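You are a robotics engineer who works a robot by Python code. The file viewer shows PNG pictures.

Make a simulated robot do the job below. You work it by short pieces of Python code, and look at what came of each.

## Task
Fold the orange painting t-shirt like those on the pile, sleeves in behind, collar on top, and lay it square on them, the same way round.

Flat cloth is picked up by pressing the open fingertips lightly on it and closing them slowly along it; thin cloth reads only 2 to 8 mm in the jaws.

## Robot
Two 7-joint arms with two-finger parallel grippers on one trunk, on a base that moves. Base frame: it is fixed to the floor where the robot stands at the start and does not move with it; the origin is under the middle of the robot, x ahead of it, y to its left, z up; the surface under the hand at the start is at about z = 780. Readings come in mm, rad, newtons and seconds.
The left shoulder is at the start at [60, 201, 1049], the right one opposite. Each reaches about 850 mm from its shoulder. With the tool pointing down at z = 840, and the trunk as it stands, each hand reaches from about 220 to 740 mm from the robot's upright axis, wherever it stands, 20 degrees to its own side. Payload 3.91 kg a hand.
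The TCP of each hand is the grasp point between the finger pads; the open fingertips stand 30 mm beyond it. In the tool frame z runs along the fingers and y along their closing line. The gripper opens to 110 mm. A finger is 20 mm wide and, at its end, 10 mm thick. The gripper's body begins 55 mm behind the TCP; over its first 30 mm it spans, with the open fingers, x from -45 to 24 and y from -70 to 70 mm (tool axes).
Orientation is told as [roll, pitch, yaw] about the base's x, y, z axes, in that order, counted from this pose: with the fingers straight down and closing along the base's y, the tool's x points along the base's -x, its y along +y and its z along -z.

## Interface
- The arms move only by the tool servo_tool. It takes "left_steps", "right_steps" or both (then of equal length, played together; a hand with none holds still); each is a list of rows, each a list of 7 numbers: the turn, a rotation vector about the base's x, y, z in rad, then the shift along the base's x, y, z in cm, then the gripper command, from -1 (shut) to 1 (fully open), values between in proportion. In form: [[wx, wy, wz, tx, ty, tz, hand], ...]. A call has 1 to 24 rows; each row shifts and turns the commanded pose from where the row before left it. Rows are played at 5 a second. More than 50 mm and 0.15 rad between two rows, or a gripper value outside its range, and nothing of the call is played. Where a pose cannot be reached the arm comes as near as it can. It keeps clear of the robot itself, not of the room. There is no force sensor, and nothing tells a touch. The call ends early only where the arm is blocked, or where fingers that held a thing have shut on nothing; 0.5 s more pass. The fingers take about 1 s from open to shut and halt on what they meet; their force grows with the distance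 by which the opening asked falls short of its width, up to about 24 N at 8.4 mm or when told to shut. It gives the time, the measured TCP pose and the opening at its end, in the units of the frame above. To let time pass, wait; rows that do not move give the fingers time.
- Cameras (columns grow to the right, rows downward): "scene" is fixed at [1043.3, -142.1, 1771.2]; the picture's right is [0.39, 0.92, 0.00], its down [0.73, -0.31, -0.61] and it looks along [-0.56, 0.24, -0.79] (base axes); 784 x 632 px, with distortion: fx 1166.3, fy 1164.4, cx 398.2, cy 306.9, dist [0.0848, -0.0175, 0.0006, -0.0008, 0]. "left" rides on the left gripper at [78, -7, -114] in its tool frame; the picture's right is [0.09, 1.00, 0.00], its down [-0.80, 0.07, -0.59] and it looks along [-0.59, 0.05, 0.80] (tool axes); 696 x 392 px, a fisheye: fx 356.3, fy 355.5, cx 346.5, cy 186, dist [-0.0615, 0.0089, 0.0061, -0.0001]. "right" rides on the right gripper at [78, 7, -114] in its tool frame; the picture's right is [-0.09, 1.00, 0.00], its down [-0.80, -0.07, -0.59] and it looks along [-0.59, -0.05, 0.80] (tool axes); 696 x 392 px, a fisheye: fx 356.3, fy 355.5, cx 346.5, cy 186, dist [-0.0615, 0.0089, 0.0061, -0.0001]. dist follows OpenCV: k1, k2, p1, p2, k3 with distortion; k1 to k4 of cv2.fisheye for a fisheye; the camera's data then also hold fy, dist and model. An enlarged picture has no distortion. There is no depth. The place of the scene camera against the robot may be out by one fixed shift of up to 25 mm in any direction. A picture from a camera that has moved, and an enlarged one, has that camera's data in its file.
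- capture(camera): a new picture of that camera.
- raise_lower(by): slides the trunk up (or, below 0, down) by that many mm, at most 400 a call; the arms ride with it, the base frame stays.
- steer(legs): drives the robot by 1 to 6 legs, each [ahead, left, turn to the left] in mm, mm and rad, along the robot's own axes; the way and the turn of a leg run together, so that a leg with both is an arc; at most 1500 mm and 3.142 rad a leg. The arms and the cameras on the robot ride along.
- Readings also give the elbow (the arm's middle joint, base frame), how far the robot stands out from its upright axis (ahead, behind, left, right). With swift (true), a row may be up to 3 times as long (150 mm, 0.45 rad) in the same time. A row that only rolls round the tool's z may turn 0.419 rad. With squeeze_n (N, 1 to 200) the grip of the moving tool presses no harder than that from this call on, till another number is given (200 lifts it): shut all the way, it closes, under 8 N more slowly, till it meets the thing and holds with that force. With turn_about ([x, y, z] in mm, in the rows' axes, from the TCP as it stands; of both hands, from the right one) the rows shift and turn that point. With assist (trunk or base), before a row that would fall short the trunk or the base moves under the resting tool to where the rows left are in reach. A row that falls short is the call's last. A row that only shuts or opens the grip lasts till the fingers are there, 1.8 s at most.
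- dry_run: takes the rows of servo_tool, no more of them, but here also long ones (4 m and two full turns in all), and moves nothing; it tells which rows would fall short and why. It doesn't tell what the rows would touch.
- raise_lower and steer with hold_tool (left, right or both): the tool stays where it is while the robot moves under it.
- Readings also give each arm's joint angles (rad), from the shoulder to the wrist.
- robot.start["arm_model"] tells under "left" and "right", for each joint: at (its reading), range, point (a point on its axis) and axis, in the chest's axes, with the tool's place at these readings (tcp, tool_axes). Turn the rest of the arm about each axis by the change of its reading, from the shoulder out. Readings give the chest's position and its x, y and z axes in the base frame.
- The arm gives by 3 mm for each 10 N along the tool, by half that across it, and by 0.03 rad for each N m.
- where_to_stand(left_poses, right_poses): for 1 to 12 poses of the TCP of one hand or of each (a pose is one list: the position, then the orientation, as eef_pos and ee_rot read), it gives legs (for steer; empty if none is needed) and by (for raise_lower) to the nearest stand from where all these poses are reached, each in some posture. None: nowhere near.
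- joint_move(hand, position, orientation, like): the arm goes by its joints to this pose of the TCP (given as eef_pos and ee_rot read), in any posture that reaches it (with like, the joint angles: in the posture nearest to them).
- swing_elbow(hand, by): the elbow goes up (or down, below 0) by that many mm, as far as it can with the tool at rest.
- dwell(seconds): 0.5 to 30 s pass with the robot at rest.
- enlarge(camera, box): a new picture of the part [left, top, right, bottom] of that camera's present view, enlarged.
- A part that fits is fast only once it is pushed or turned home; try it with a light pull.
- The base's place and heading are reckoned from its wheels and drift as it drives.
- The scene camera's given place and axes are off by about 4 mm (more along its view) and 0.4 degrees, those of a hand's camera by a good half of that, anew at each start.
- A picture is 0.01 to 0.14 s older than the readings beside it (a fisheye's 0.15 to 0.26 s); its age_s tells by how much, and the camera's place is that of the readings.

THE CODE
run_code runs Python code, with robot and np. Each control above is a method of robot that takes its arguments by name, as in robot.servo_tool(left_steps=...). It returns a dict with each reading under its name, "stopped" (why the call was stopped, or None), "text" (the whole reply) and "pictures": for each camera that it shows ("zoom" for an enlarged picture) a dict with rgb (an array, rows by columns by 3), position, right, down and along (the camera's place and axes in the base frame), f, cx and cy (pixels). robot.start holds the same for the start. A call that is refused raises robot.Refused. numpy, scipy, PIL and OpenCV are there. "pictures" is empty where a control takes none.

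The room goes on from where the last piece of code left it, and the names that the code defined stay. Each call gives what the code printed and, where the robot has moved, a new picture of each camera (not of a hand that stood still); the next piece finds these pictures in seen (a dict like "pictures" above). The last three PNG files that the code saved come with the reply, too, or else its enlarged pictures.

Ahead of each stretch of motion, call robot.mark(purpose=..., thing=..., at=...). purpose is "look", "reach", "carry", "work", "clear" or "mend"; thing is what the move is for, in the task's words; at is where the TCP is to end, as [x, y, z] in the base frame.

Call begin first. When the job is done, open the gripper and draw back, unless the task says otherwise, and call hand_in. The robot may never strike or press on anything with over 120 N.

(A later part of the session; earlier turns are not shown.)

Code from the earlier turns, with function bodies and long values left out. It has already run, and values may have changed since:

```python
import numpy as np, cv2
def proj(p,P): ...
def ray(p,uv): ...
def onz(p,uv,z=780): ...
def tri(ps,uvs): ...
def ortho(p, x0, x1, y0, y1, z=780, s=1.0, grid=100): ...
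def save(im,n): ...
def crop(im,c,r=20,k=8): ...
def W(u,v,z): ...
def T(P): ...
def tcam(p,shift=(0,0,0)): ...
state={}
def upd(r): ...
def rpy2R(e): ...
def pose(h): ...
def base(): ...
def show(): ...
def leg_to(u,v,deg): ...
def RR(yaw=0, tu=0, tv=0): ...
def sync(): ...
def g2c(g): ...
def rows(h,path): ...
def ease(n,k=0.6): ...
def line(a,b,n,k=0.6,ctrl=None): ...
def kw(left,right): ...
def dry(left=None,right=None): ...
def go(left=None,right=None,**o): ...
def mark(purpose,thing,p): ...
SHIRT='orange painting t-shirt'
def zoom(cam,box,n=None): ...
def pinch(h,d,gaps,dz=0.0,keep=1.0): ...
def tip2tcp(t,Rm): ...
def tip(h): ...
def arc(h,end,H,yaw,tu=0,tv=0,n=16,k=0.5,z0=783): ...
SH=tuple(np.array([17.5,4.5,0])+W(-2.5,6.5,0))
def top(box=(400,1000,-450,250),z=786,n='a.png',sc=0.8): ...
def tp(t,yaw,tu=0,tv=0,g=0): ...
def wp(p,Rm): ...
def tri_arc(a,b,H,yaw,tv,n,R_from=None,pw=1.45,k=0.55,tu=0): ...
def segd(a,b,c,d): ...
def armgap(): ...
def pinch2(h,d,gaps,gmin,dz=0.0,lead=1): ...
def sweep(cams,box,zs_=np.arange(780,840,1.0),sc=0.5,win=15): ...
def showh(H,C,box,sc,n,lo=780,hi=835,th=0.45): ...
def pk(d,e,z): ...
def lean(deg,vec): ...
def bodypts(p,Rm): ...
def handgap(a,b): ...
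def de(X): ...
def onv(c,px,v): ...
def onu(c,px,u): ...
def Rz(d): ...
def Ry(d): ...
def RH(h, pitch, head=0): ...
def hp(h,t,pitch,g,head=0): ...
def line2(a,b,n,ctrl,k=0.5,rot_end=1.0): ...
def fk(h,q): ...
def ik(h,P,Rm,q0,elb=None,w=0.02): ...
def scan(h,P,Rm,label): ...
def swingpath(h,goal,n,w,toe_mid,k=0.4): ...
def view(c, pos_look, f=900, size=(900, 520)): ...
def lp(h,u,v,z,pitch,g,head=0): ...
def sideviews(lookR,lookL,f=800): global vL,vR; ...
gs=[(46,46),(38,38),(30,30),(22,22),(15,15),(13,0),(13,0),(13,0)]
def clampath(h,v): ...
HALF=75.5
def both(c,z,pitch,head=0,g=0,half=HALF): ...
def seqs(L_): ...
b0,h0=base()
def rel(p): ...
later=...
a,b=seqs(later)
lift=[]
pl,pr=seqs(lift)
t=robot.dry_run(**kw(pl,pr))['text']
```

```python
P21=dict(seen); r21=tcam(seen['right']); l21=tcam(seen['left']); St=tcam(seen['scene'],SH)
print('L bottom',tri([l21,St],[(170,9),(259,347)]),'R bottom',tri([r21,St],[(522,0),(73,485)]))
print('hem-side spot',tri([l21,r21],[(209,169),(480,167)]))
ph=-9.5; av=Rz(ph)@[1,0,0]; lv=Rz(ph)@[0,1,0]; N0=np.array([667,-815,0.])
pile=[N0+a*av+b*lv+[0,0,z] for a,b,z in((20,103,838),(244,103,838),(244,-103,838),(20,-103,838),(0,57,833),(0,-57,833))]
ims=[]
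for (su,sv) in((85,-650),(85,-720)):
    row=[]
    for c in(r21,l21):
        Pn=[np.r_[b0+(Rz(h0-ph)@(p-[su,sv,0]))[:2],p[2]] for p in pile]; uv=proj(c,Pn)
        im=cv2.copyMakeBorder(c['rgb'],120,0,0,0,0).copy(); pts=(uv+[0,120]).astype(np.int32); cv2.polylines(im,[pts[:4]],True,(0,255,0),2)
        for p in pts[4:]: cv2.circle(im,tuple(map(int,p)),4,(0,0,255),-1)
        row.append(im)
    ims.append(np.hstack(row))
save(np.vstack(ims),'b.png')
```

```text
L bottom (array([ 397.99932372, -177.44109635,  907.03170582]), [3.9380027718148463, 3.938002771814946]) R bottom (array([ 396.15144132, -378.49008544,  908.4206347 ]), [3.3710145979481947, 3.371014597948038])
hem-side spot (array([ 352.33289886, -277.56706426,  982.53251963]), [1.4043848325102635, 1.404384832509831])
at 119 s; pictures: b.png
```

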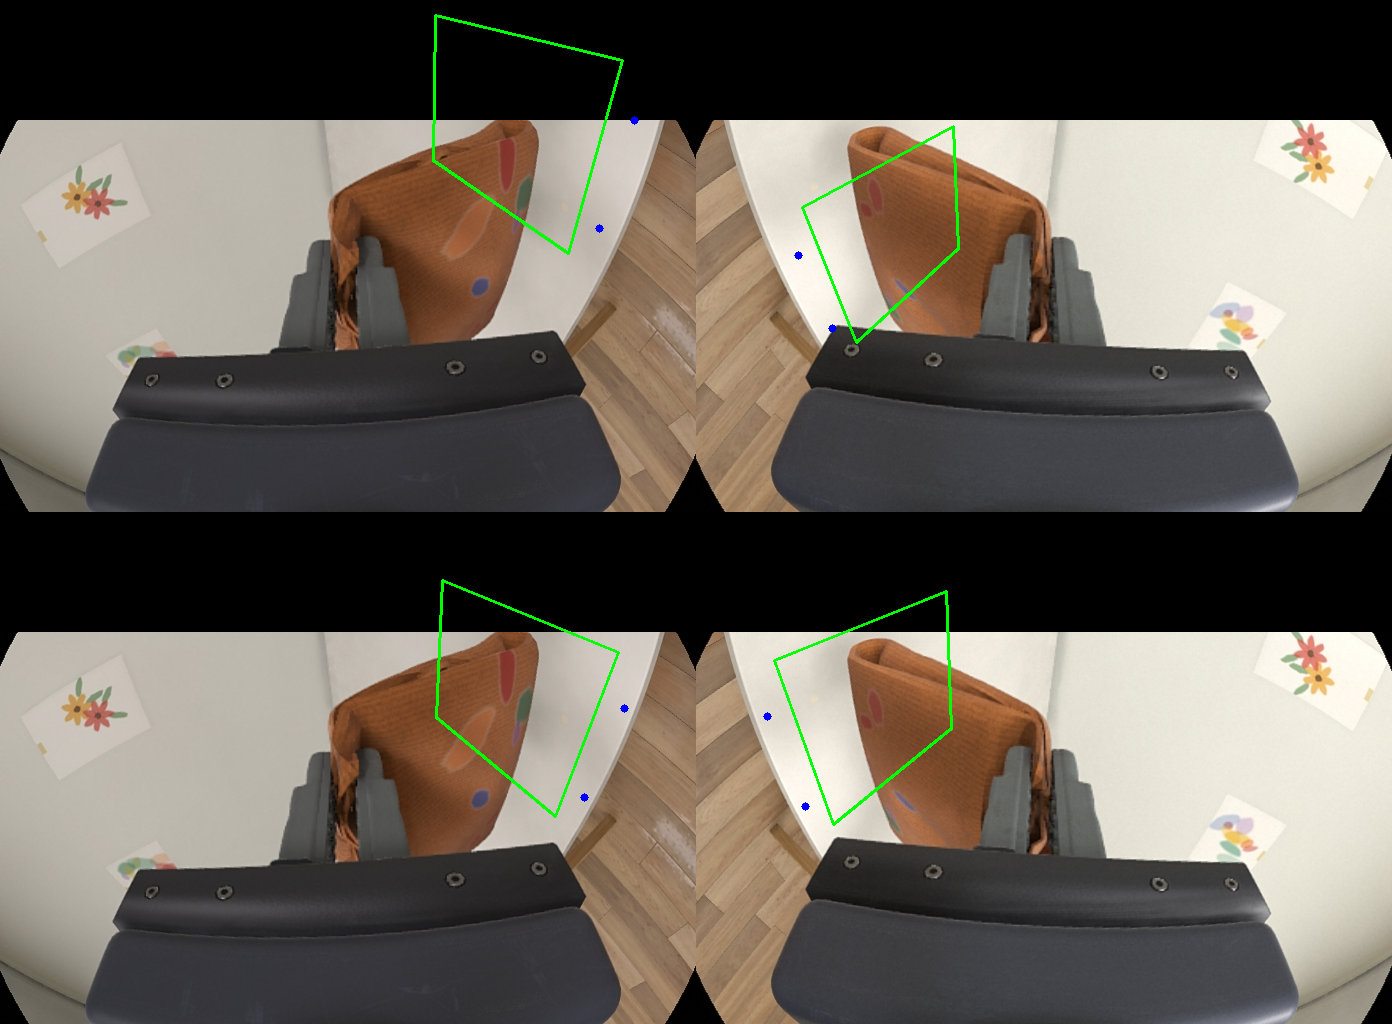

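```python
lg=leg_to(85,-660,-9.5); print(lg)
mark('carry',SHIRT,[680,-760,1099])
r=upd(robot.steer(legs=[lg])); print(r['stopped']); show(); sync()
```

```text
[388.68393790149224, -350.88129736850595, -0.15212588023275986]
None
left [ 673.7 -667.2 1099.1] rpy [  62.7   -5.6 -109.7] gap 8.0 elbow [ 345. -435. 1409.]
right [ 648.1 -828.5 1098.5] rpy [-62.4  -5.7  91.7] gap 8.5 elbow [ 252. -824. 1423.]
base (array([  64.85795288, -645.94790498]), np.float64(-9.779266491504147)) chest z 1128.1 stopped None t 122.1
at 122 s; pictures: scene, right, left
```

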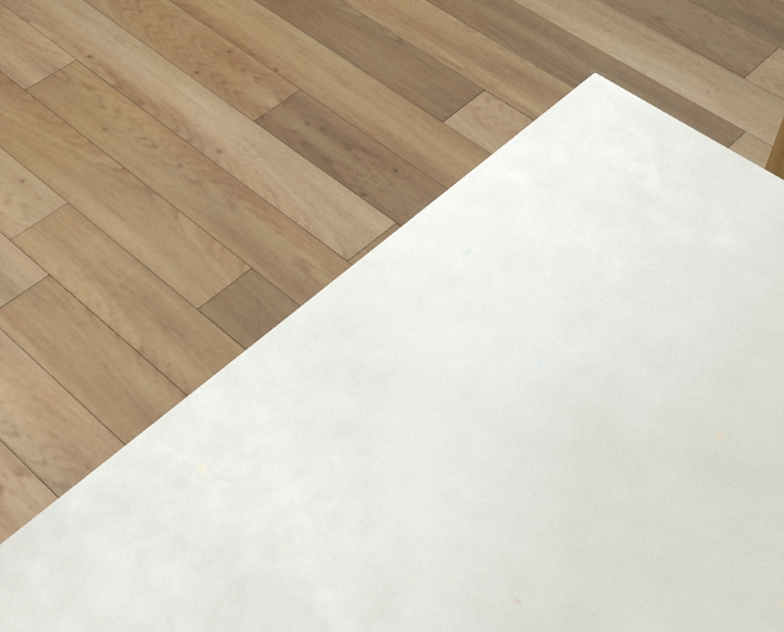

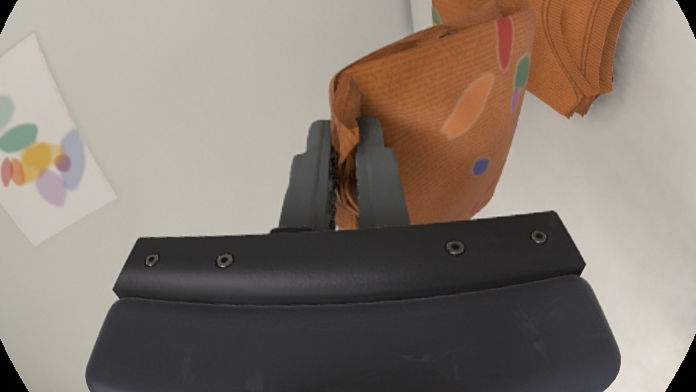

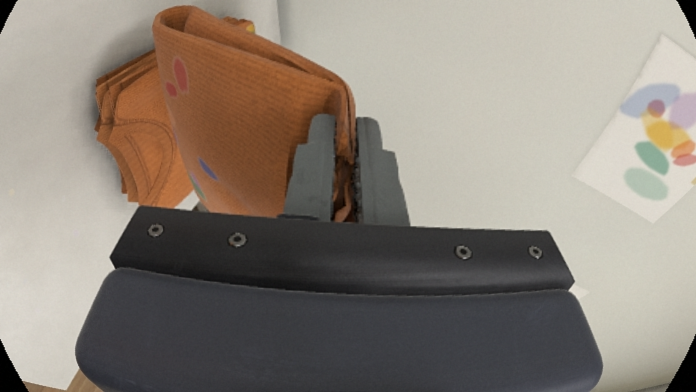

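```python
print(r['text'][-400:])
P22=dict(seen); r22=tcam(seen['right']); l22=tcam(seen['left'])
zR=zoom('right',[420,0,660,140],'z1.png'); zL=zoom('left',[80,0,290,215],'z2.png')
box=(620,960,-980,-660)
save(np.hstack([ortho(zL,*box,z=836,s=0.5,grid=20),ortho(zR,*box,z=836,s=0.5,grid=20)]),'b.png')
```

```text
, 2.0]
right_finger_gap: 8.5
right_joint angles: [-0.791, 0.712, -0.716, 1.892, -0.279, -0.37, -1.136]
right_elbow: [553.0, -661.0, 1423.0]
trunk travel left (down, up): [-572.0, 18.0]
robot x, y, heading: [311.1, -569.8, 0.229]
stands out: [640.0, 290.0, 320.0, 300.0]
chest position: [314.1, -571.6, 1128.1]
chest axes: [[0.9737, 0.2277, -0.0023], [-0.2277, 0.9737, -0.0001], [0.0022, 0.0006, 1.0]]
at 123 s; pictures: z1.png, z2.png, b.png
```

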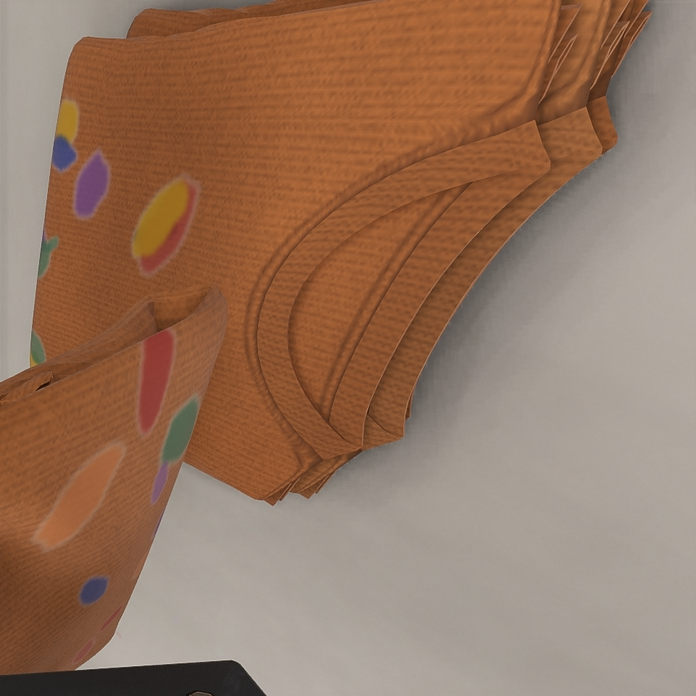

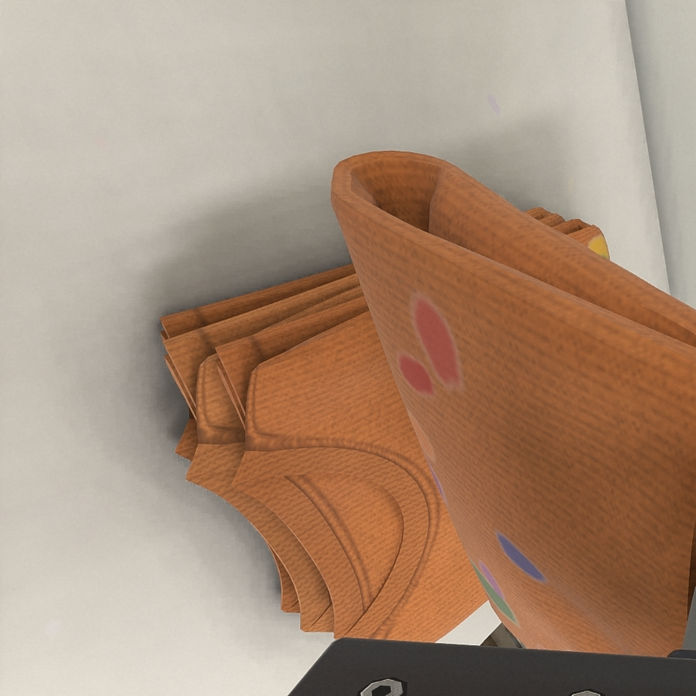

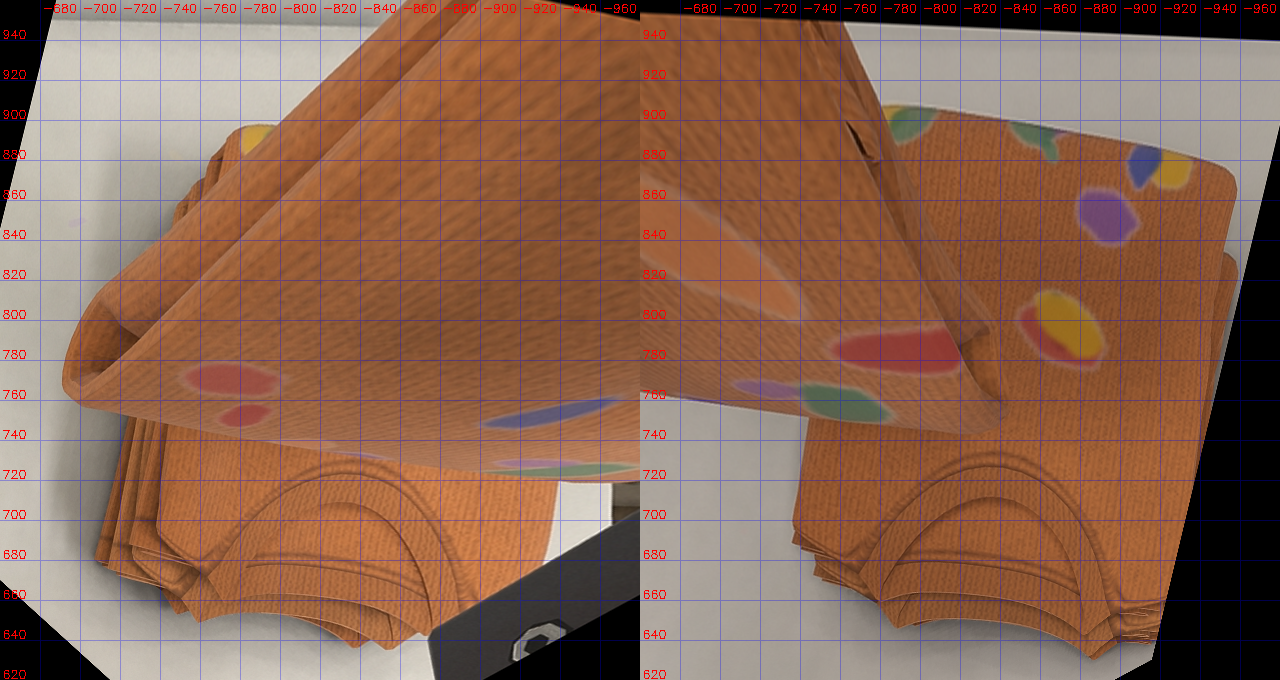

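```python
res={}
for k,a,b in[('n1L',(233,478),(361,447)),('n2L',(186,478),(403,436)),('n3L',(176,453),(408,416)),('sh1L',(251,372),(258,499)),('n2R',(302,630),(602,150)),('n3R',(282,610),(617,147)),('neckseamL',(246,450),(326,455)),('hem1L',(216,347),(273,504))]:
    X,e=tri([zL,zR],[a,b]); res[k]=X; print(k,X.round(1),np.round(e,1))
for z in(830,836,842):
    print(z,'n1R',onz(zR,[(549,166)],z)[0,:2].round(),'far R',onz(zR,[(70,50)],z)[0,:2].round(),'far edge',onz(zR,[(60,100),(33,330)],z)[:,:2].round().tolist(),'right edge',onz(zR,[(100,38),(400,8)],z)[:,:2].round().tolist(),'left edge R',onz(zR,[(185,462),(255,498)],z)[:,:2].round().tolist(),'far L',onz(zL,[(597,227)],z)[0,:2].round(),'left edge L',onz(zL,[(255,366),(365,313)],z)[:,:2].round().tolist(),'right edge L',onz(zL,[(440,638),(486,602)],z)[:,:2].round().tolist())
print('bottom L',onz(zL,[(161,319),(350,264),(535,208)],784).round())
print('wall',onz(zL,[(626,0),(665,280)],780).round())
```

```text
n1L [ 662.8 -775.9  827.7] [0. 0.]
n2L [ 654.2 -777.4  808.8] [0.8 0.8]
n3L [ 662.3 -779.3  789. ] [1.3 1.3]
sh1L [ 694.3 -738.1  838.5] [2.1 2.1]
n2R [ 639.4 -882.3  808.2] [1. 1.]
n3R [ 642.  -881.   789.2] [0.5 0.5]
neckseamL [ 674.6 -768.5  829.3] [0.9 0.9]
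hem1L [ 692.7 -730.6  825.6] [1. 1.]
830 n1R [ 645. -882.] far R [ 882. -956.] far edge [[889.0, -937.0], [911.0, -807.0]] right edge [[859.0, -956.0], [709.0, -932.0]] left edge R [[754.0, -741.0], [703.0, -733.0]] far L [ 900. -780.] left edge L [[697.0, -741.0], [749.0, -748.0]] right edge L [[683.0, -940.0], [720.0, -947.0]]
836 n1R [ 643. -882.] far R [ 875. -955.] far edge [[882.0, -936.0], [904.0, -809.0]] right edge [[852.0, -955.0], [706.0, -932.0]] left edge R [[750.0, -744.0], [700.0, -737.0]] far L [ 894. -776.] left edge L [[696.0, -738.0], [746.0, -744.0]] right edge L [[682.0, -932.0], [718.0, -940.0]]
842 n1R [ 641. -883.] far R [ 869. -955.] far edge [[875.0, -936.0], [896.0, -811.0]] right edge [[846.0, -954.0], [703.0, -931.0]] left edge R [[745.0, -748.0], [697.0, -740.0]] far L [ 888. -772.] left edge L [[694.0, -734.0], [743.0, -740.0]] right edge L [[680.0, -925.0], [715.0, -932.0]]
bottom L [[ 694. -734.  784.]
 [ 777. -753.  784.]
 [ 898. -781.  784.]]
wall [[1016. -710.  780.]
 [1008. -889.  780.]]
at 123 s; pictures: none, as the robot has not moved
```

```python
PH=-9.6; av=Rz(PH)@[1,0,0]; lv=Rz(PH)@[0,1,0]; N0=np.array([654,-829,0.])
def al(X): X=np.asarray(X); return np.array([(X-N0)@av,(X-N0)@lv,X[2]]).round(1)
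def at(a,l,z,pitch,g=0,half=HALF): 
    c=N0+a*av+l*lv; return both(c[:2],z,pitch,PH,g,half)
c0=al((tip('left')+tip('right'))/2); print(c0,np.linalg.norm(tip('left')-tip('right')))
out=[]
for t in ease(14,0.9):
    t=min(t,1); A=np.array(c0);B=np.array([224,2,1048.]);C=np.array([170,2,1085.]); p=(1-t)**2*A+2*t*(1-t)*C+t*t*B
    out.append(at(p[0],p[1],p[2],28-4*t))
def drape(n=18,l=2,a_end=52):
    key=np.array([(224,1048,24),(224,1030,24),(219,1014,24),(196,1008,24),(161,996,23),(123,972,22),(88,940,21),(63,900,19.5),(54,872,18.5),(a_end,855,18)],float)
    s_=np.r_[0,np.cumsum(np.linalg.norm(np.diff(key[:,:2],axis=0),axis=1))]
    from scipy.interpolate import PchipInterpolator
    f=PchipInterpolator(s_/s_[-1],key)
    return [at(k[0],l,k[1],k[2]) for k in f(np.minimum(ease(n,0.7),1))]
a,b=seqs(out+drape(10)); print(robot.dry_run(**kw(a,b))['text'])
```

```text
[  19.2   81.4 1085. ] 150.70763956436411
every row is in reach
at 123 s; pictures: scene
```

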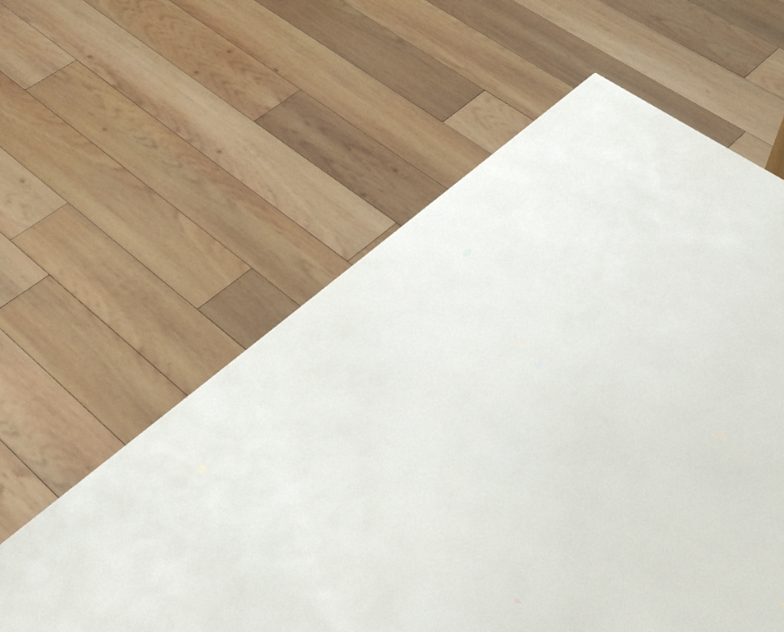

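```python
a,b=seqs(out); mark('carry',SHIRT,a[-1][0])
r=go(a,b); show()
zR=zoom('right',[440,0,696,230],'z1.png'); zL=zoom('left',[0,0,256,230],'z2.png')
```

```text
left err [-0.3  0.   0.3] ang [0.1 0.  0.1] at [ 862.1 -779.3 1060.2] gap 8.0
right err [0.7 0.6 0.4] ang [0.1 0.2 0.1] at [ 835.8 -939.9 1060.3] gap 8.5
left [ 862.1 -779.3 1060.2] rpy [  66.4   -4.8 -110.5] gap 8.0 elbow [ 433. -584. 1281.]
right [ 835.8 -939.9 1060.3] rpy [-66.3  -5.   91.5] gap 8.5 elbow [ 369. -954. 1291.]
base (array([  64.80474674, -645.81687404]), np.float64(-9.779266491504147)) chest z 1127.7 stopped None t 126.9
at 127 s; pictures: scene, right, left, z1.png, z2.png
```

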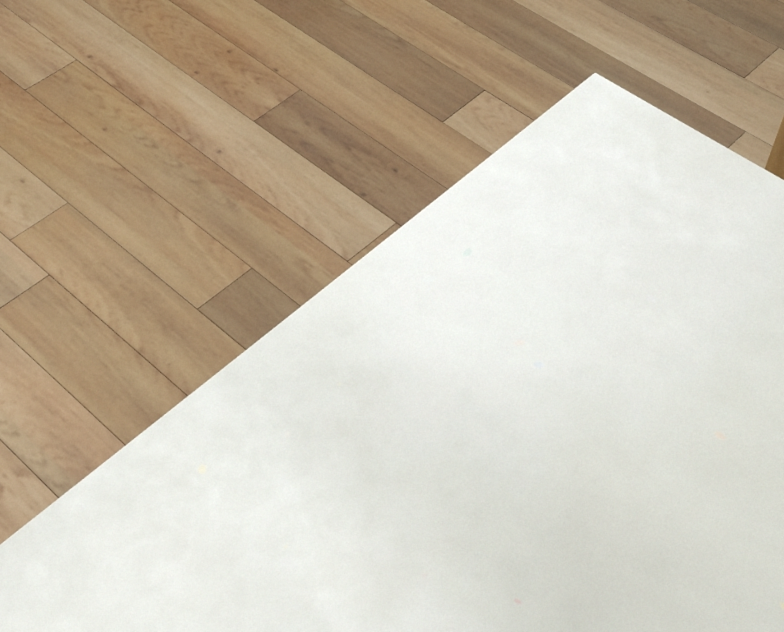

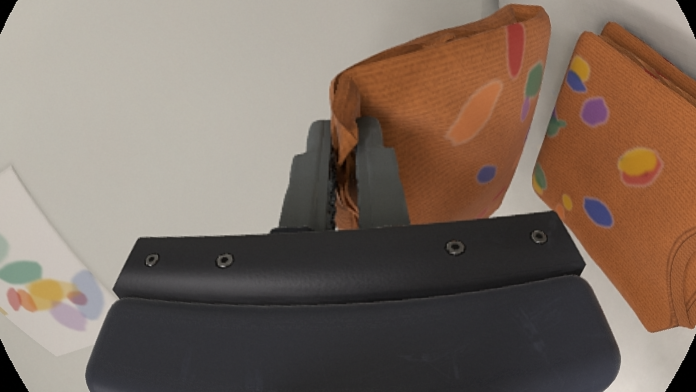

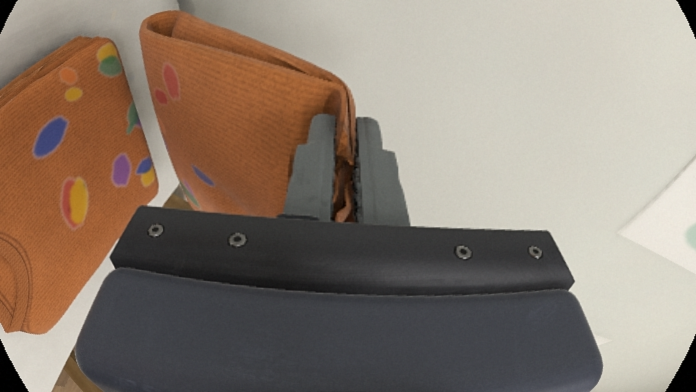

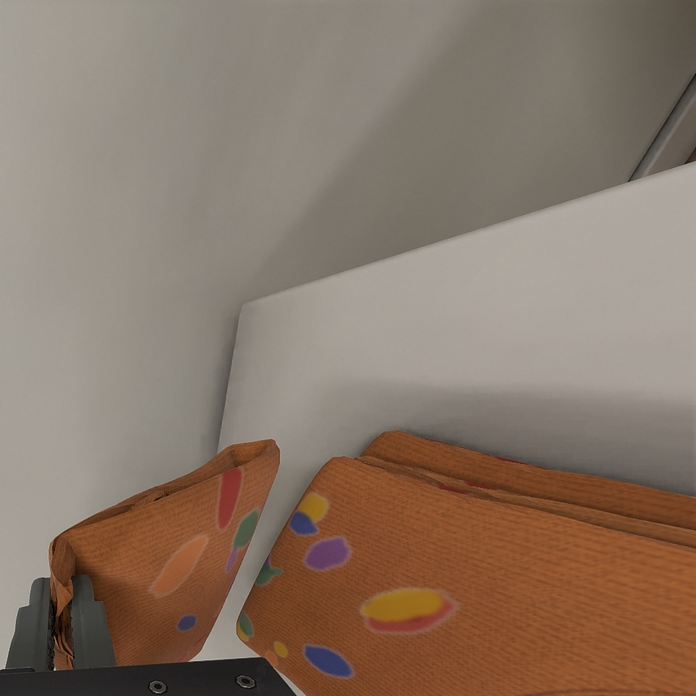

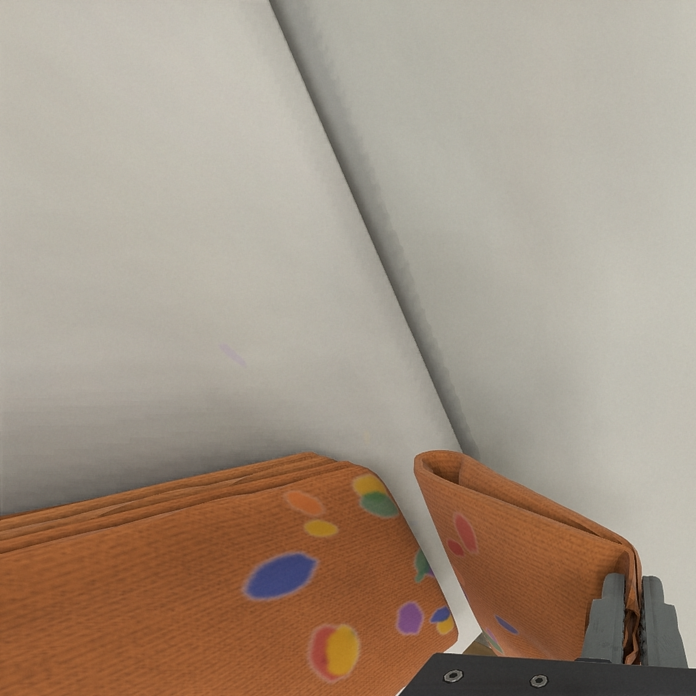

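```python
P23=dict(seen); r23=tcam(seen['right']); l23=tcam(seen['left'])
for k,a,b in[('blue',(51,137),(598,212)),('purple',(122,169),(594,111)),('yellow',(76,202),(640,166)),('small yel',(73,94),(567,202)),('green L',(110,66),(540,178)),('blue R',(144,165),(576,81)),('my spot',(203,177),(487,174)),('my L corner',(152,16),(497,210))]:
    X,e=tri([l23,r23],[a,b]); print(k,al(X),np.round(e,1))
print('pile far corners',al(onz(l23,[(110,40)],833)[0]),al(onz(r23,[(584,32)],833)[0]),al(onz(l23,[(158,188)],838)[0]),al(onz(r23,[(532,182)],838)[0]))
for z in(865,875): print('my corners',z,al(onz(l23,[(152,16)],z)[0]),al(onz(r23,[(540,8)],z)[0]))
box=(620,960,-1000,-680)
save(np.hstack([ortho(l23,*box,z=838,s=0.5,grid=20),ortho(r23,*box,z=838,s=0.5,grid=20)]),'b.png')
```

```text
blue [155.2  49.  838. ] [0.1 0.1]
purple [203.8 -31.  836. ] [0.4 0.4]
yellow [145.3 -19.7 834.8] [0.8 0.8]
small yel [187.4  67.7 841. ] [0.8 0.8]
green L [226.3  69.3 843.2] [1.3 1.3]
blue R [227.9 -45.8 838.4] [1.1 1.1]
my spot [218.1   2.  945.6] [1.5 1.5]
my L corner [241.8 107.4 887.4] [3.6 3.6]
pile far corners [236.1  86.4 833. ] [236.5 -88.2 833. ] [231.5 -84.7 838. ] [237.5  88.4 838. ]
my corners 865 [261.3  98.4 865. ] [263.3 -99.3 865. ]
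my corners 875 [254.5 102.1 875. ] [ 256.4 -102.9  875. ]
at 127 s; pictures: b.png
```

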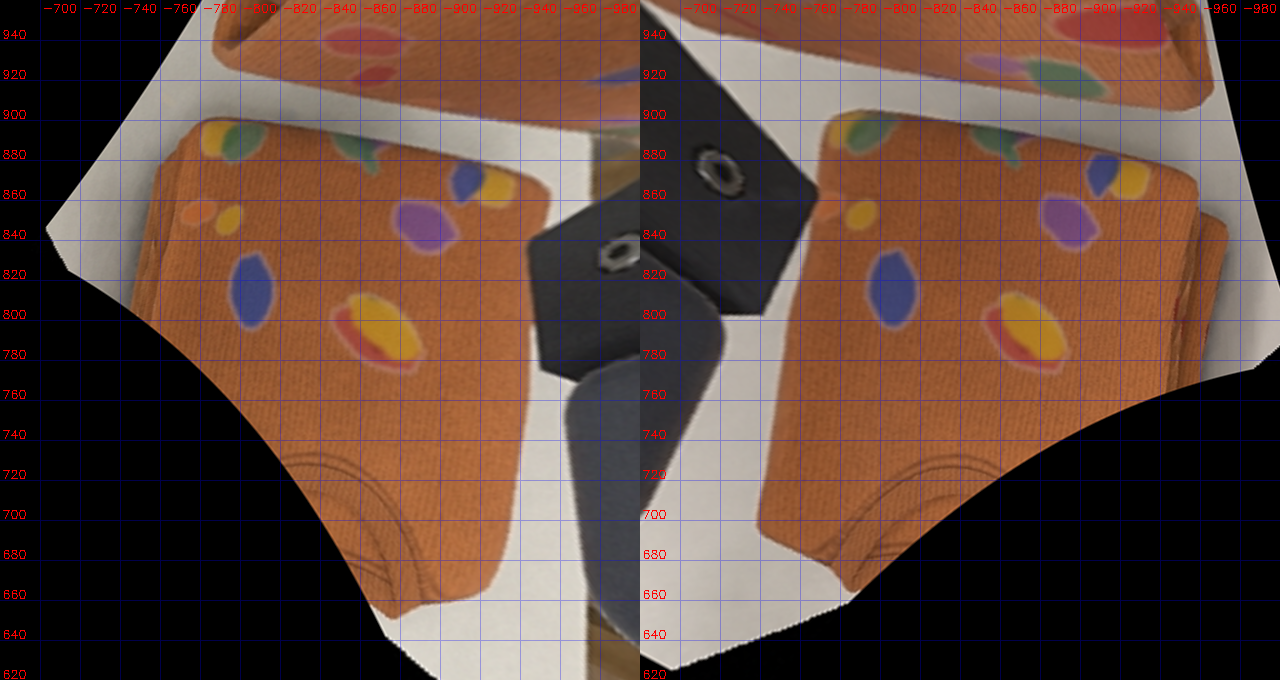

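```python
from scipy.interpolate import PchipInterpolator
key=np.array([(224,1048,24),(222,1030,24),(215,1013,24),(194,1004,24),(160,992,23),(123,969,22),(88,938,21),(63,899,19.5),(53,871,18.5),(51,855,18)],float)
s_=np.r_[0,np.cumsum(np.linalg.norm(np.diff(key[:,:2],axis=0),axis=1))]; f=PchipInterpolator(s_/s_[-1],key)
dr=[at(k[0],2,k[1],k[2]) for k in f(np.minimum(ease(22,0.75),1))]
a,b=seqs(dr); t=robot.dry_run(**kw(a,b))['text']; print(t, min(bodypts(p[0],p[1])[:,2].min() for p in a[-1:]))
if t.startswith('every'):
    mark('carry',SHIRT,a[-1][0])
    r=go(a,b); show()
    zR=zoom('right',[230,0,500,240]); zL=zoom('left',[200,0,470,240])
    vR=view(zR,N0+110*av-85*lv+[0,0,835],750); vL=view(zL,N0+110*av+85*lv+[0,0,835],750); save(vR['rgb'],'z1.png'); save(vL['rgb'],'z2.png')
```

```text
every row is in reach 797.2941265643716
left err [-0.4  0.   0. ] ang [-0.2 -0.2  0. ] at [ 690.4 -750.3  864.1] gap 8.0
right err [-0.5  1.2  0.9] ang [ 0.1  0.1 -0.2] at [ 662.9 -910.3  865. ] gap 8.5
left [ 690.4 -750.3  864.1] rpy [  72.6   -3.8 -111. ] gap 8.0 elbow [ 482. -524. 1198.]
right [ 662.9 -910.3  865. ] rpy [-72.3  -3.8  91.6] gap 8.5 elbow [ 410. -877. 1233.]
base (array([  64.80474674, -645.81687404]), np.float64(-9.779266491504147)) chest z 1128.0 stopped None t 132.8
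at 133 s; pictures: scene, right, left, z1.png, z2.png
```

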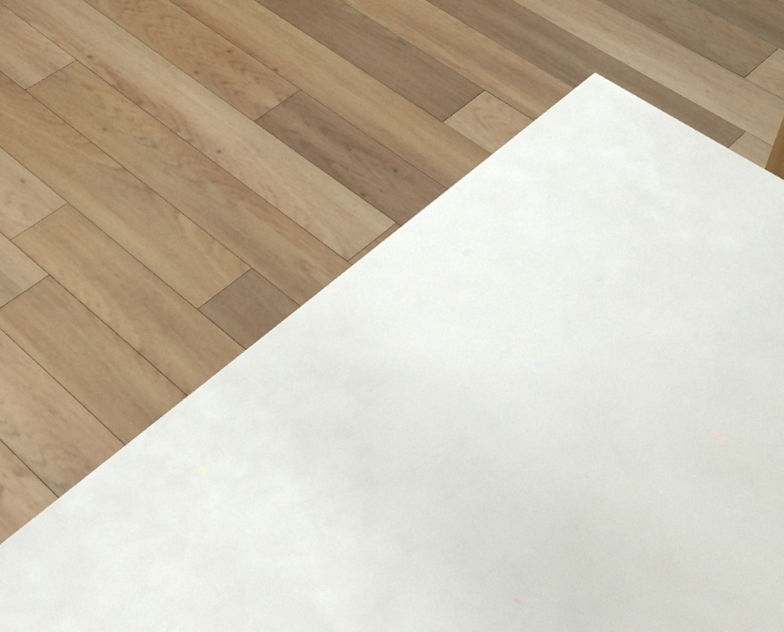

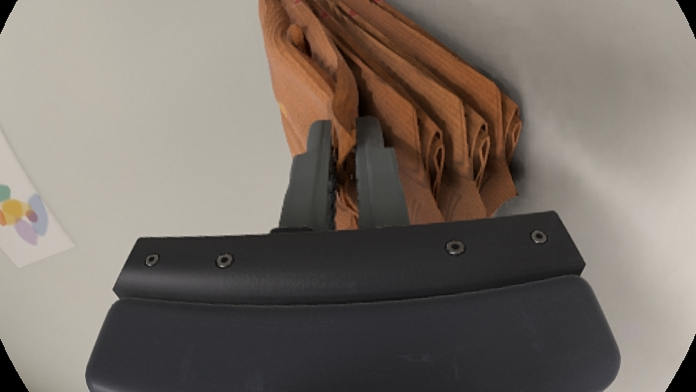

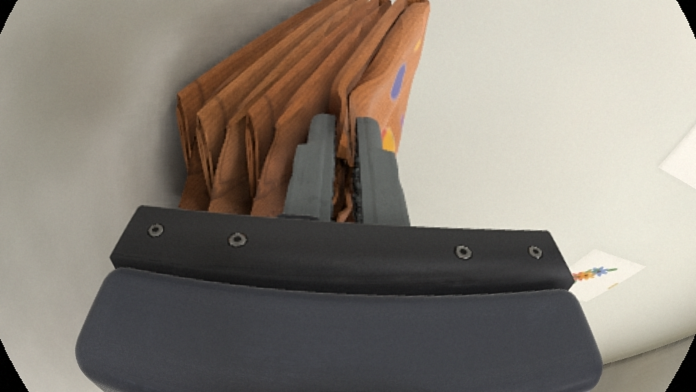

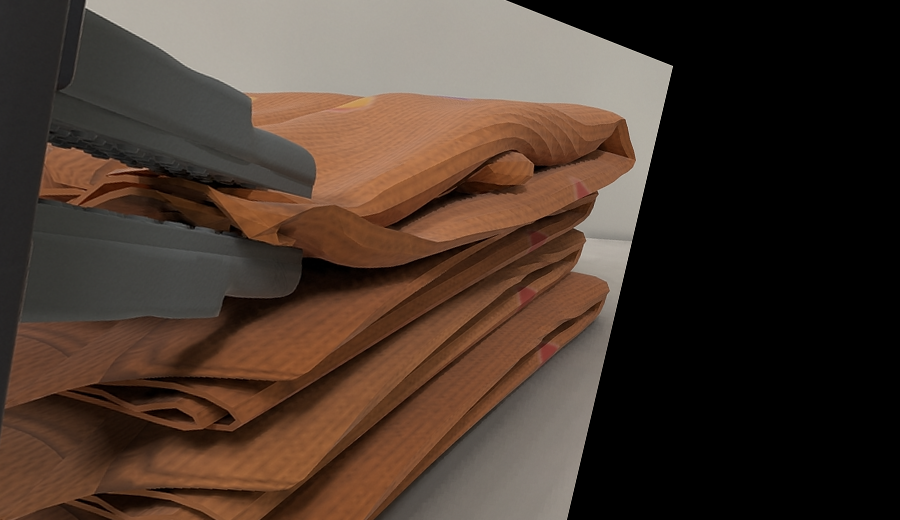

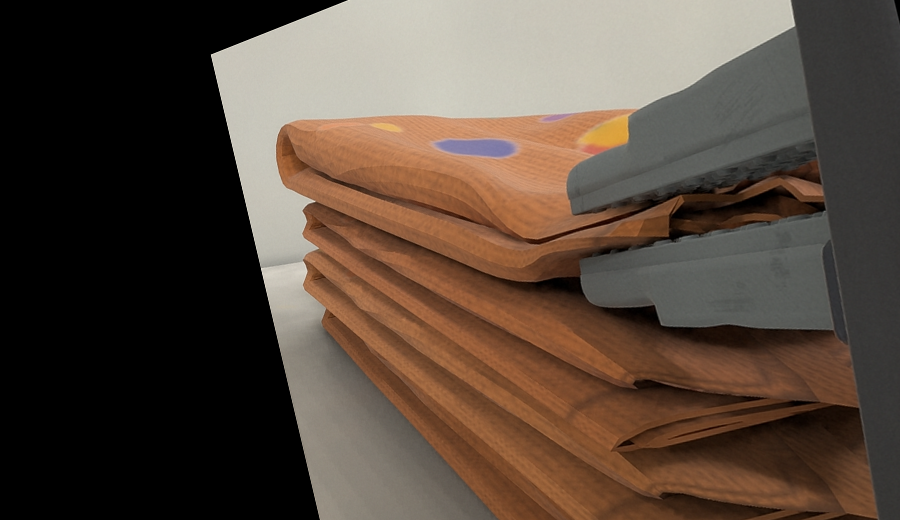

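```python
def onl(c,px,l):
    r_=ray(c,px); o=c['position']; t=(l-(o-N0)@lv)/(r_@lv); return np.array([al(o+x*tt) for x,tt in zip(r_,t)])
for l in(96,100,104): print('mine L',l,onl(vL,[(277,160),(283,183)],l).tolist(),' R',onl(vR,[(635,160)],-l).tolist())
for l in(88,92,96): print('pile L',l,onl(vL,[(303,212),(303,262)],l).tolist(),' R',onl(vR,[(598,194),(585,236)],-l).tolist())
print('blue spot',[al(onz(vL,[(475,148)],z)[0]) for z in(858,862,866)])
print('purple',tri([vL,vR],[(555,118),(455,98)]), 'yellow',al(tri([vL,vR],[(605,133),(355,103)])[0]))
print('pile shoulder L',al(onz(vL,[(635,385)],837)[0]),'R',al(onz(vR,[(295,378)],837)[0]),'my hem corner L',onl(vL,[(668,237)],97))
```

```text
mine L 96 [[243.0, 96.0, 850.5], [235.8, 96.0, 841.7]]  R [[275.5, -96.0, 845.8]]
mine L 100 [[228.4, 100.0, 852.1], [221.6, 100.0, 843.7]]  R [[258.5, -100.0, 847.8]]
mine L 104 [[213.9, 104.0, 853.8], [207.3, 104.0, 845.8]]  R [[241.6, -104.0, 849.9]]
pile L 88 [[236.0, 88.0, 828.7], [239.5, 88.0, 806.1]]  R [[245.2, -88.0, 833.8], [228.8, -88.0, 818.4]]
pile L 92 [[223.0, 92.0, 831.2], [226.4, 92.0, 809.5]]  R [[231.2, -92.0, 836.2], [215.4, -92.0, 821.5]]
pile L 96 [[210.0, 96.0, 833.6], [213.2, 96.0, 812.9]]  R [[217.1, -96.0, 838.6], [202.1, -96.0, 824.6]]
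blue spot [array([181.1,  35.8, 858. ]), array([145.1,  56.7, 862. ]), array([109.1,  77.7, 866. ])]
purple (array([ 866.60373562, -895.79740808,  870.04635349]), [4.464578917797703, 4.464578917797466]) yellow [166.8 -15.5 868.6]
pile shoulder L [ 15.1 102.1 837. ] R [  20.8 -101.4  837. ] my hem corner L [[ 15.4  97.  860.9]]
at 133 s; pictures: none, as the robot has not moved
```

```python
def relp(a_,dz,g,gc,half,pitch=18):
    n=np.array([np.sin(np.radians(pitch)),np.cos(np.radians(pitch))])*(g-8.5)/2
    return at(a_+n[0],2,855+dz+n[1],pitch,gc,half)
rl=[relp(51,0,16,18,75.5),relp(51,0,26,28,75.5),relp(51,0,36,38,75.5),relp(50,0,44,44,75.7),relp(45,0,44,44,76.7),relp(37,0,44,44,78.4),relp(27,0,44,44,80.5),relp(16,0.5,44,44,83),relp(4,1,44,44,85.5),relp(-10,2,44,44,88),relp(-22,5,44,44,90),relp(-28,8,44,44,91)]
a,b=seqs(rl); t=robot.dry_run(**kw(a,b))['text']; print(t)
if t.startswith('every'):
    mark('clear',SHIRT,a[-1][0])
    r=go(a,b)
    zR=zoom('right',[230,0,520,240]); zL=zoom('left',[180,0,470,240])
    vR=view(zR,N0+50*av-50*lv+[0,0,845],850); vL=view(zL,N0+50*av+50*lv+[0,0,845],850); save(vR['rgb'],'z1.png'); save(vL['rgb'],'z2.png')
```

```text
every row is in reach
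left err [-0.6 -0.3  0.9] ang [-0.1 -0.   0.1] at [ 620.2 -723.   889.8] gap 43.8
right err [0.4 0.  1.2] ang [0.  0.2 0.1] at [ 588.8 -914.5  890.1] gap 43.5
at 136 s; pictures: scene, right, left, z1.png, z2.png
```

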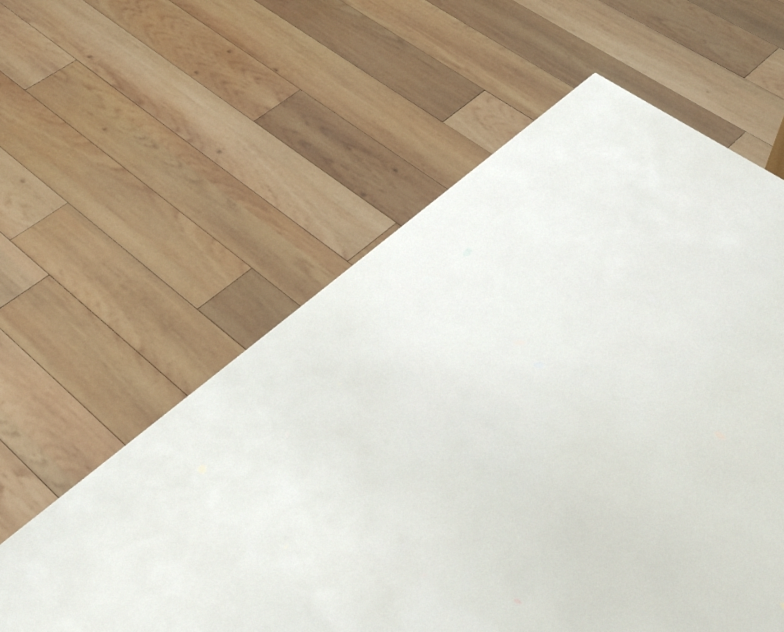

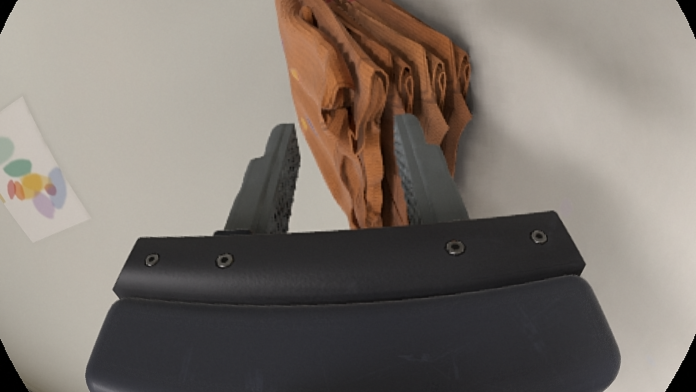

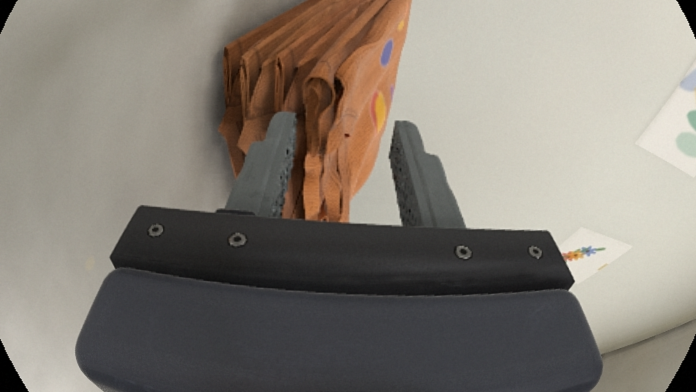

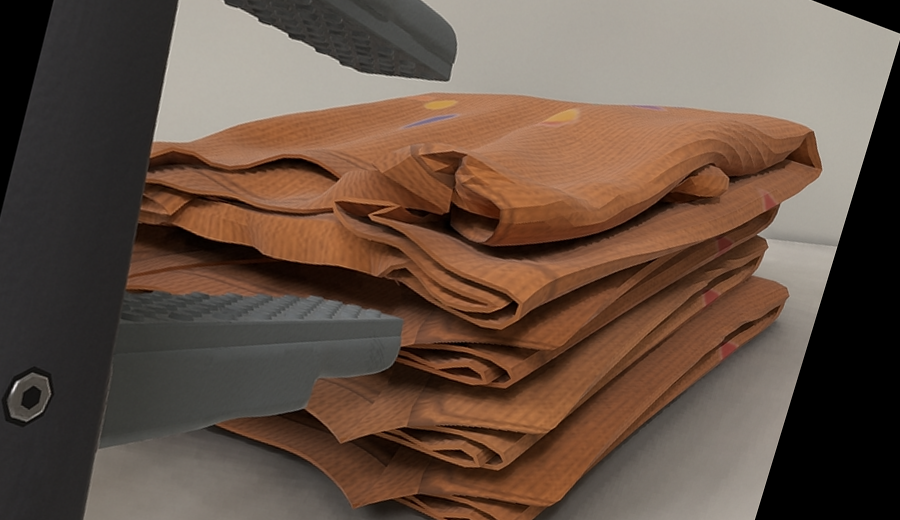

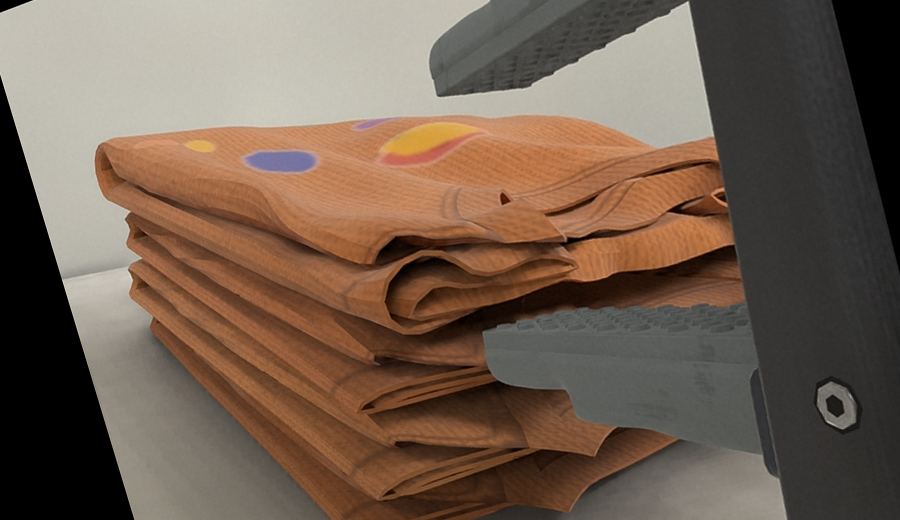

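```python
c0=al((tip('left')+tip('right'))/2); up=[]
for t in ease(10,0.8):
    t=min(t,1); up.append(at(c0[0]-22*np.sin(t*np.pi/2),2,c0[2]+(1030-c0[2])*t,18+14*t,44+66*t,91+24*t))
a,b=seqs(up); t=robot.dry_run(**kw(a,b))['text']; print(t)
def topviews(z=862):
    global zR,zL
    zR=zoom('right',[380,0,620,200],'z1.png'); zL=zoom('left',[80,0,320,200],'z2.png')
    box=(620,940,-1000,-690); save(np.hstack([ortho(zL,*box,z=z,s=0.5,grid=20),ortho(zR,*box,z=z,s=0.5,grid=20)]),'b.png')
if t.startswith('every'):
    mark('clear',SHIRT,a[-1][0])
    r=go(a,b); show(); topviews()
```

```text
every row is in reach
left err [-0.5 -0.7  0.7] ang [-0.1 -0.2 -0. ] at [ 605.7 -696.6 1046.3] gap 110.0
right err [ 0.4 -0.1  0.9] ang [-0.1  0.1 -0. ] at [ 566.1 -935.1 1046.5] gap 110.0
left [ 605.7 -696.6 1046.3] rpy [  58.8   -6.3 -109.9] gap 110.0 elbow [ 367. -442. 1393.]
right [ 566.1 -935.1 1046.5] rpy [-58.5  -6.2  90.6] gap 110.0 elbow [ 239. -916. 1425.]
base (array([  64.80474674, -645.81687404]), np.float64(-9.779266491504147)) chest z 1128.1 stopped None t 138.8
at 139 s; pictures: scene, right, left, z1.png, z2.png, b.png
```

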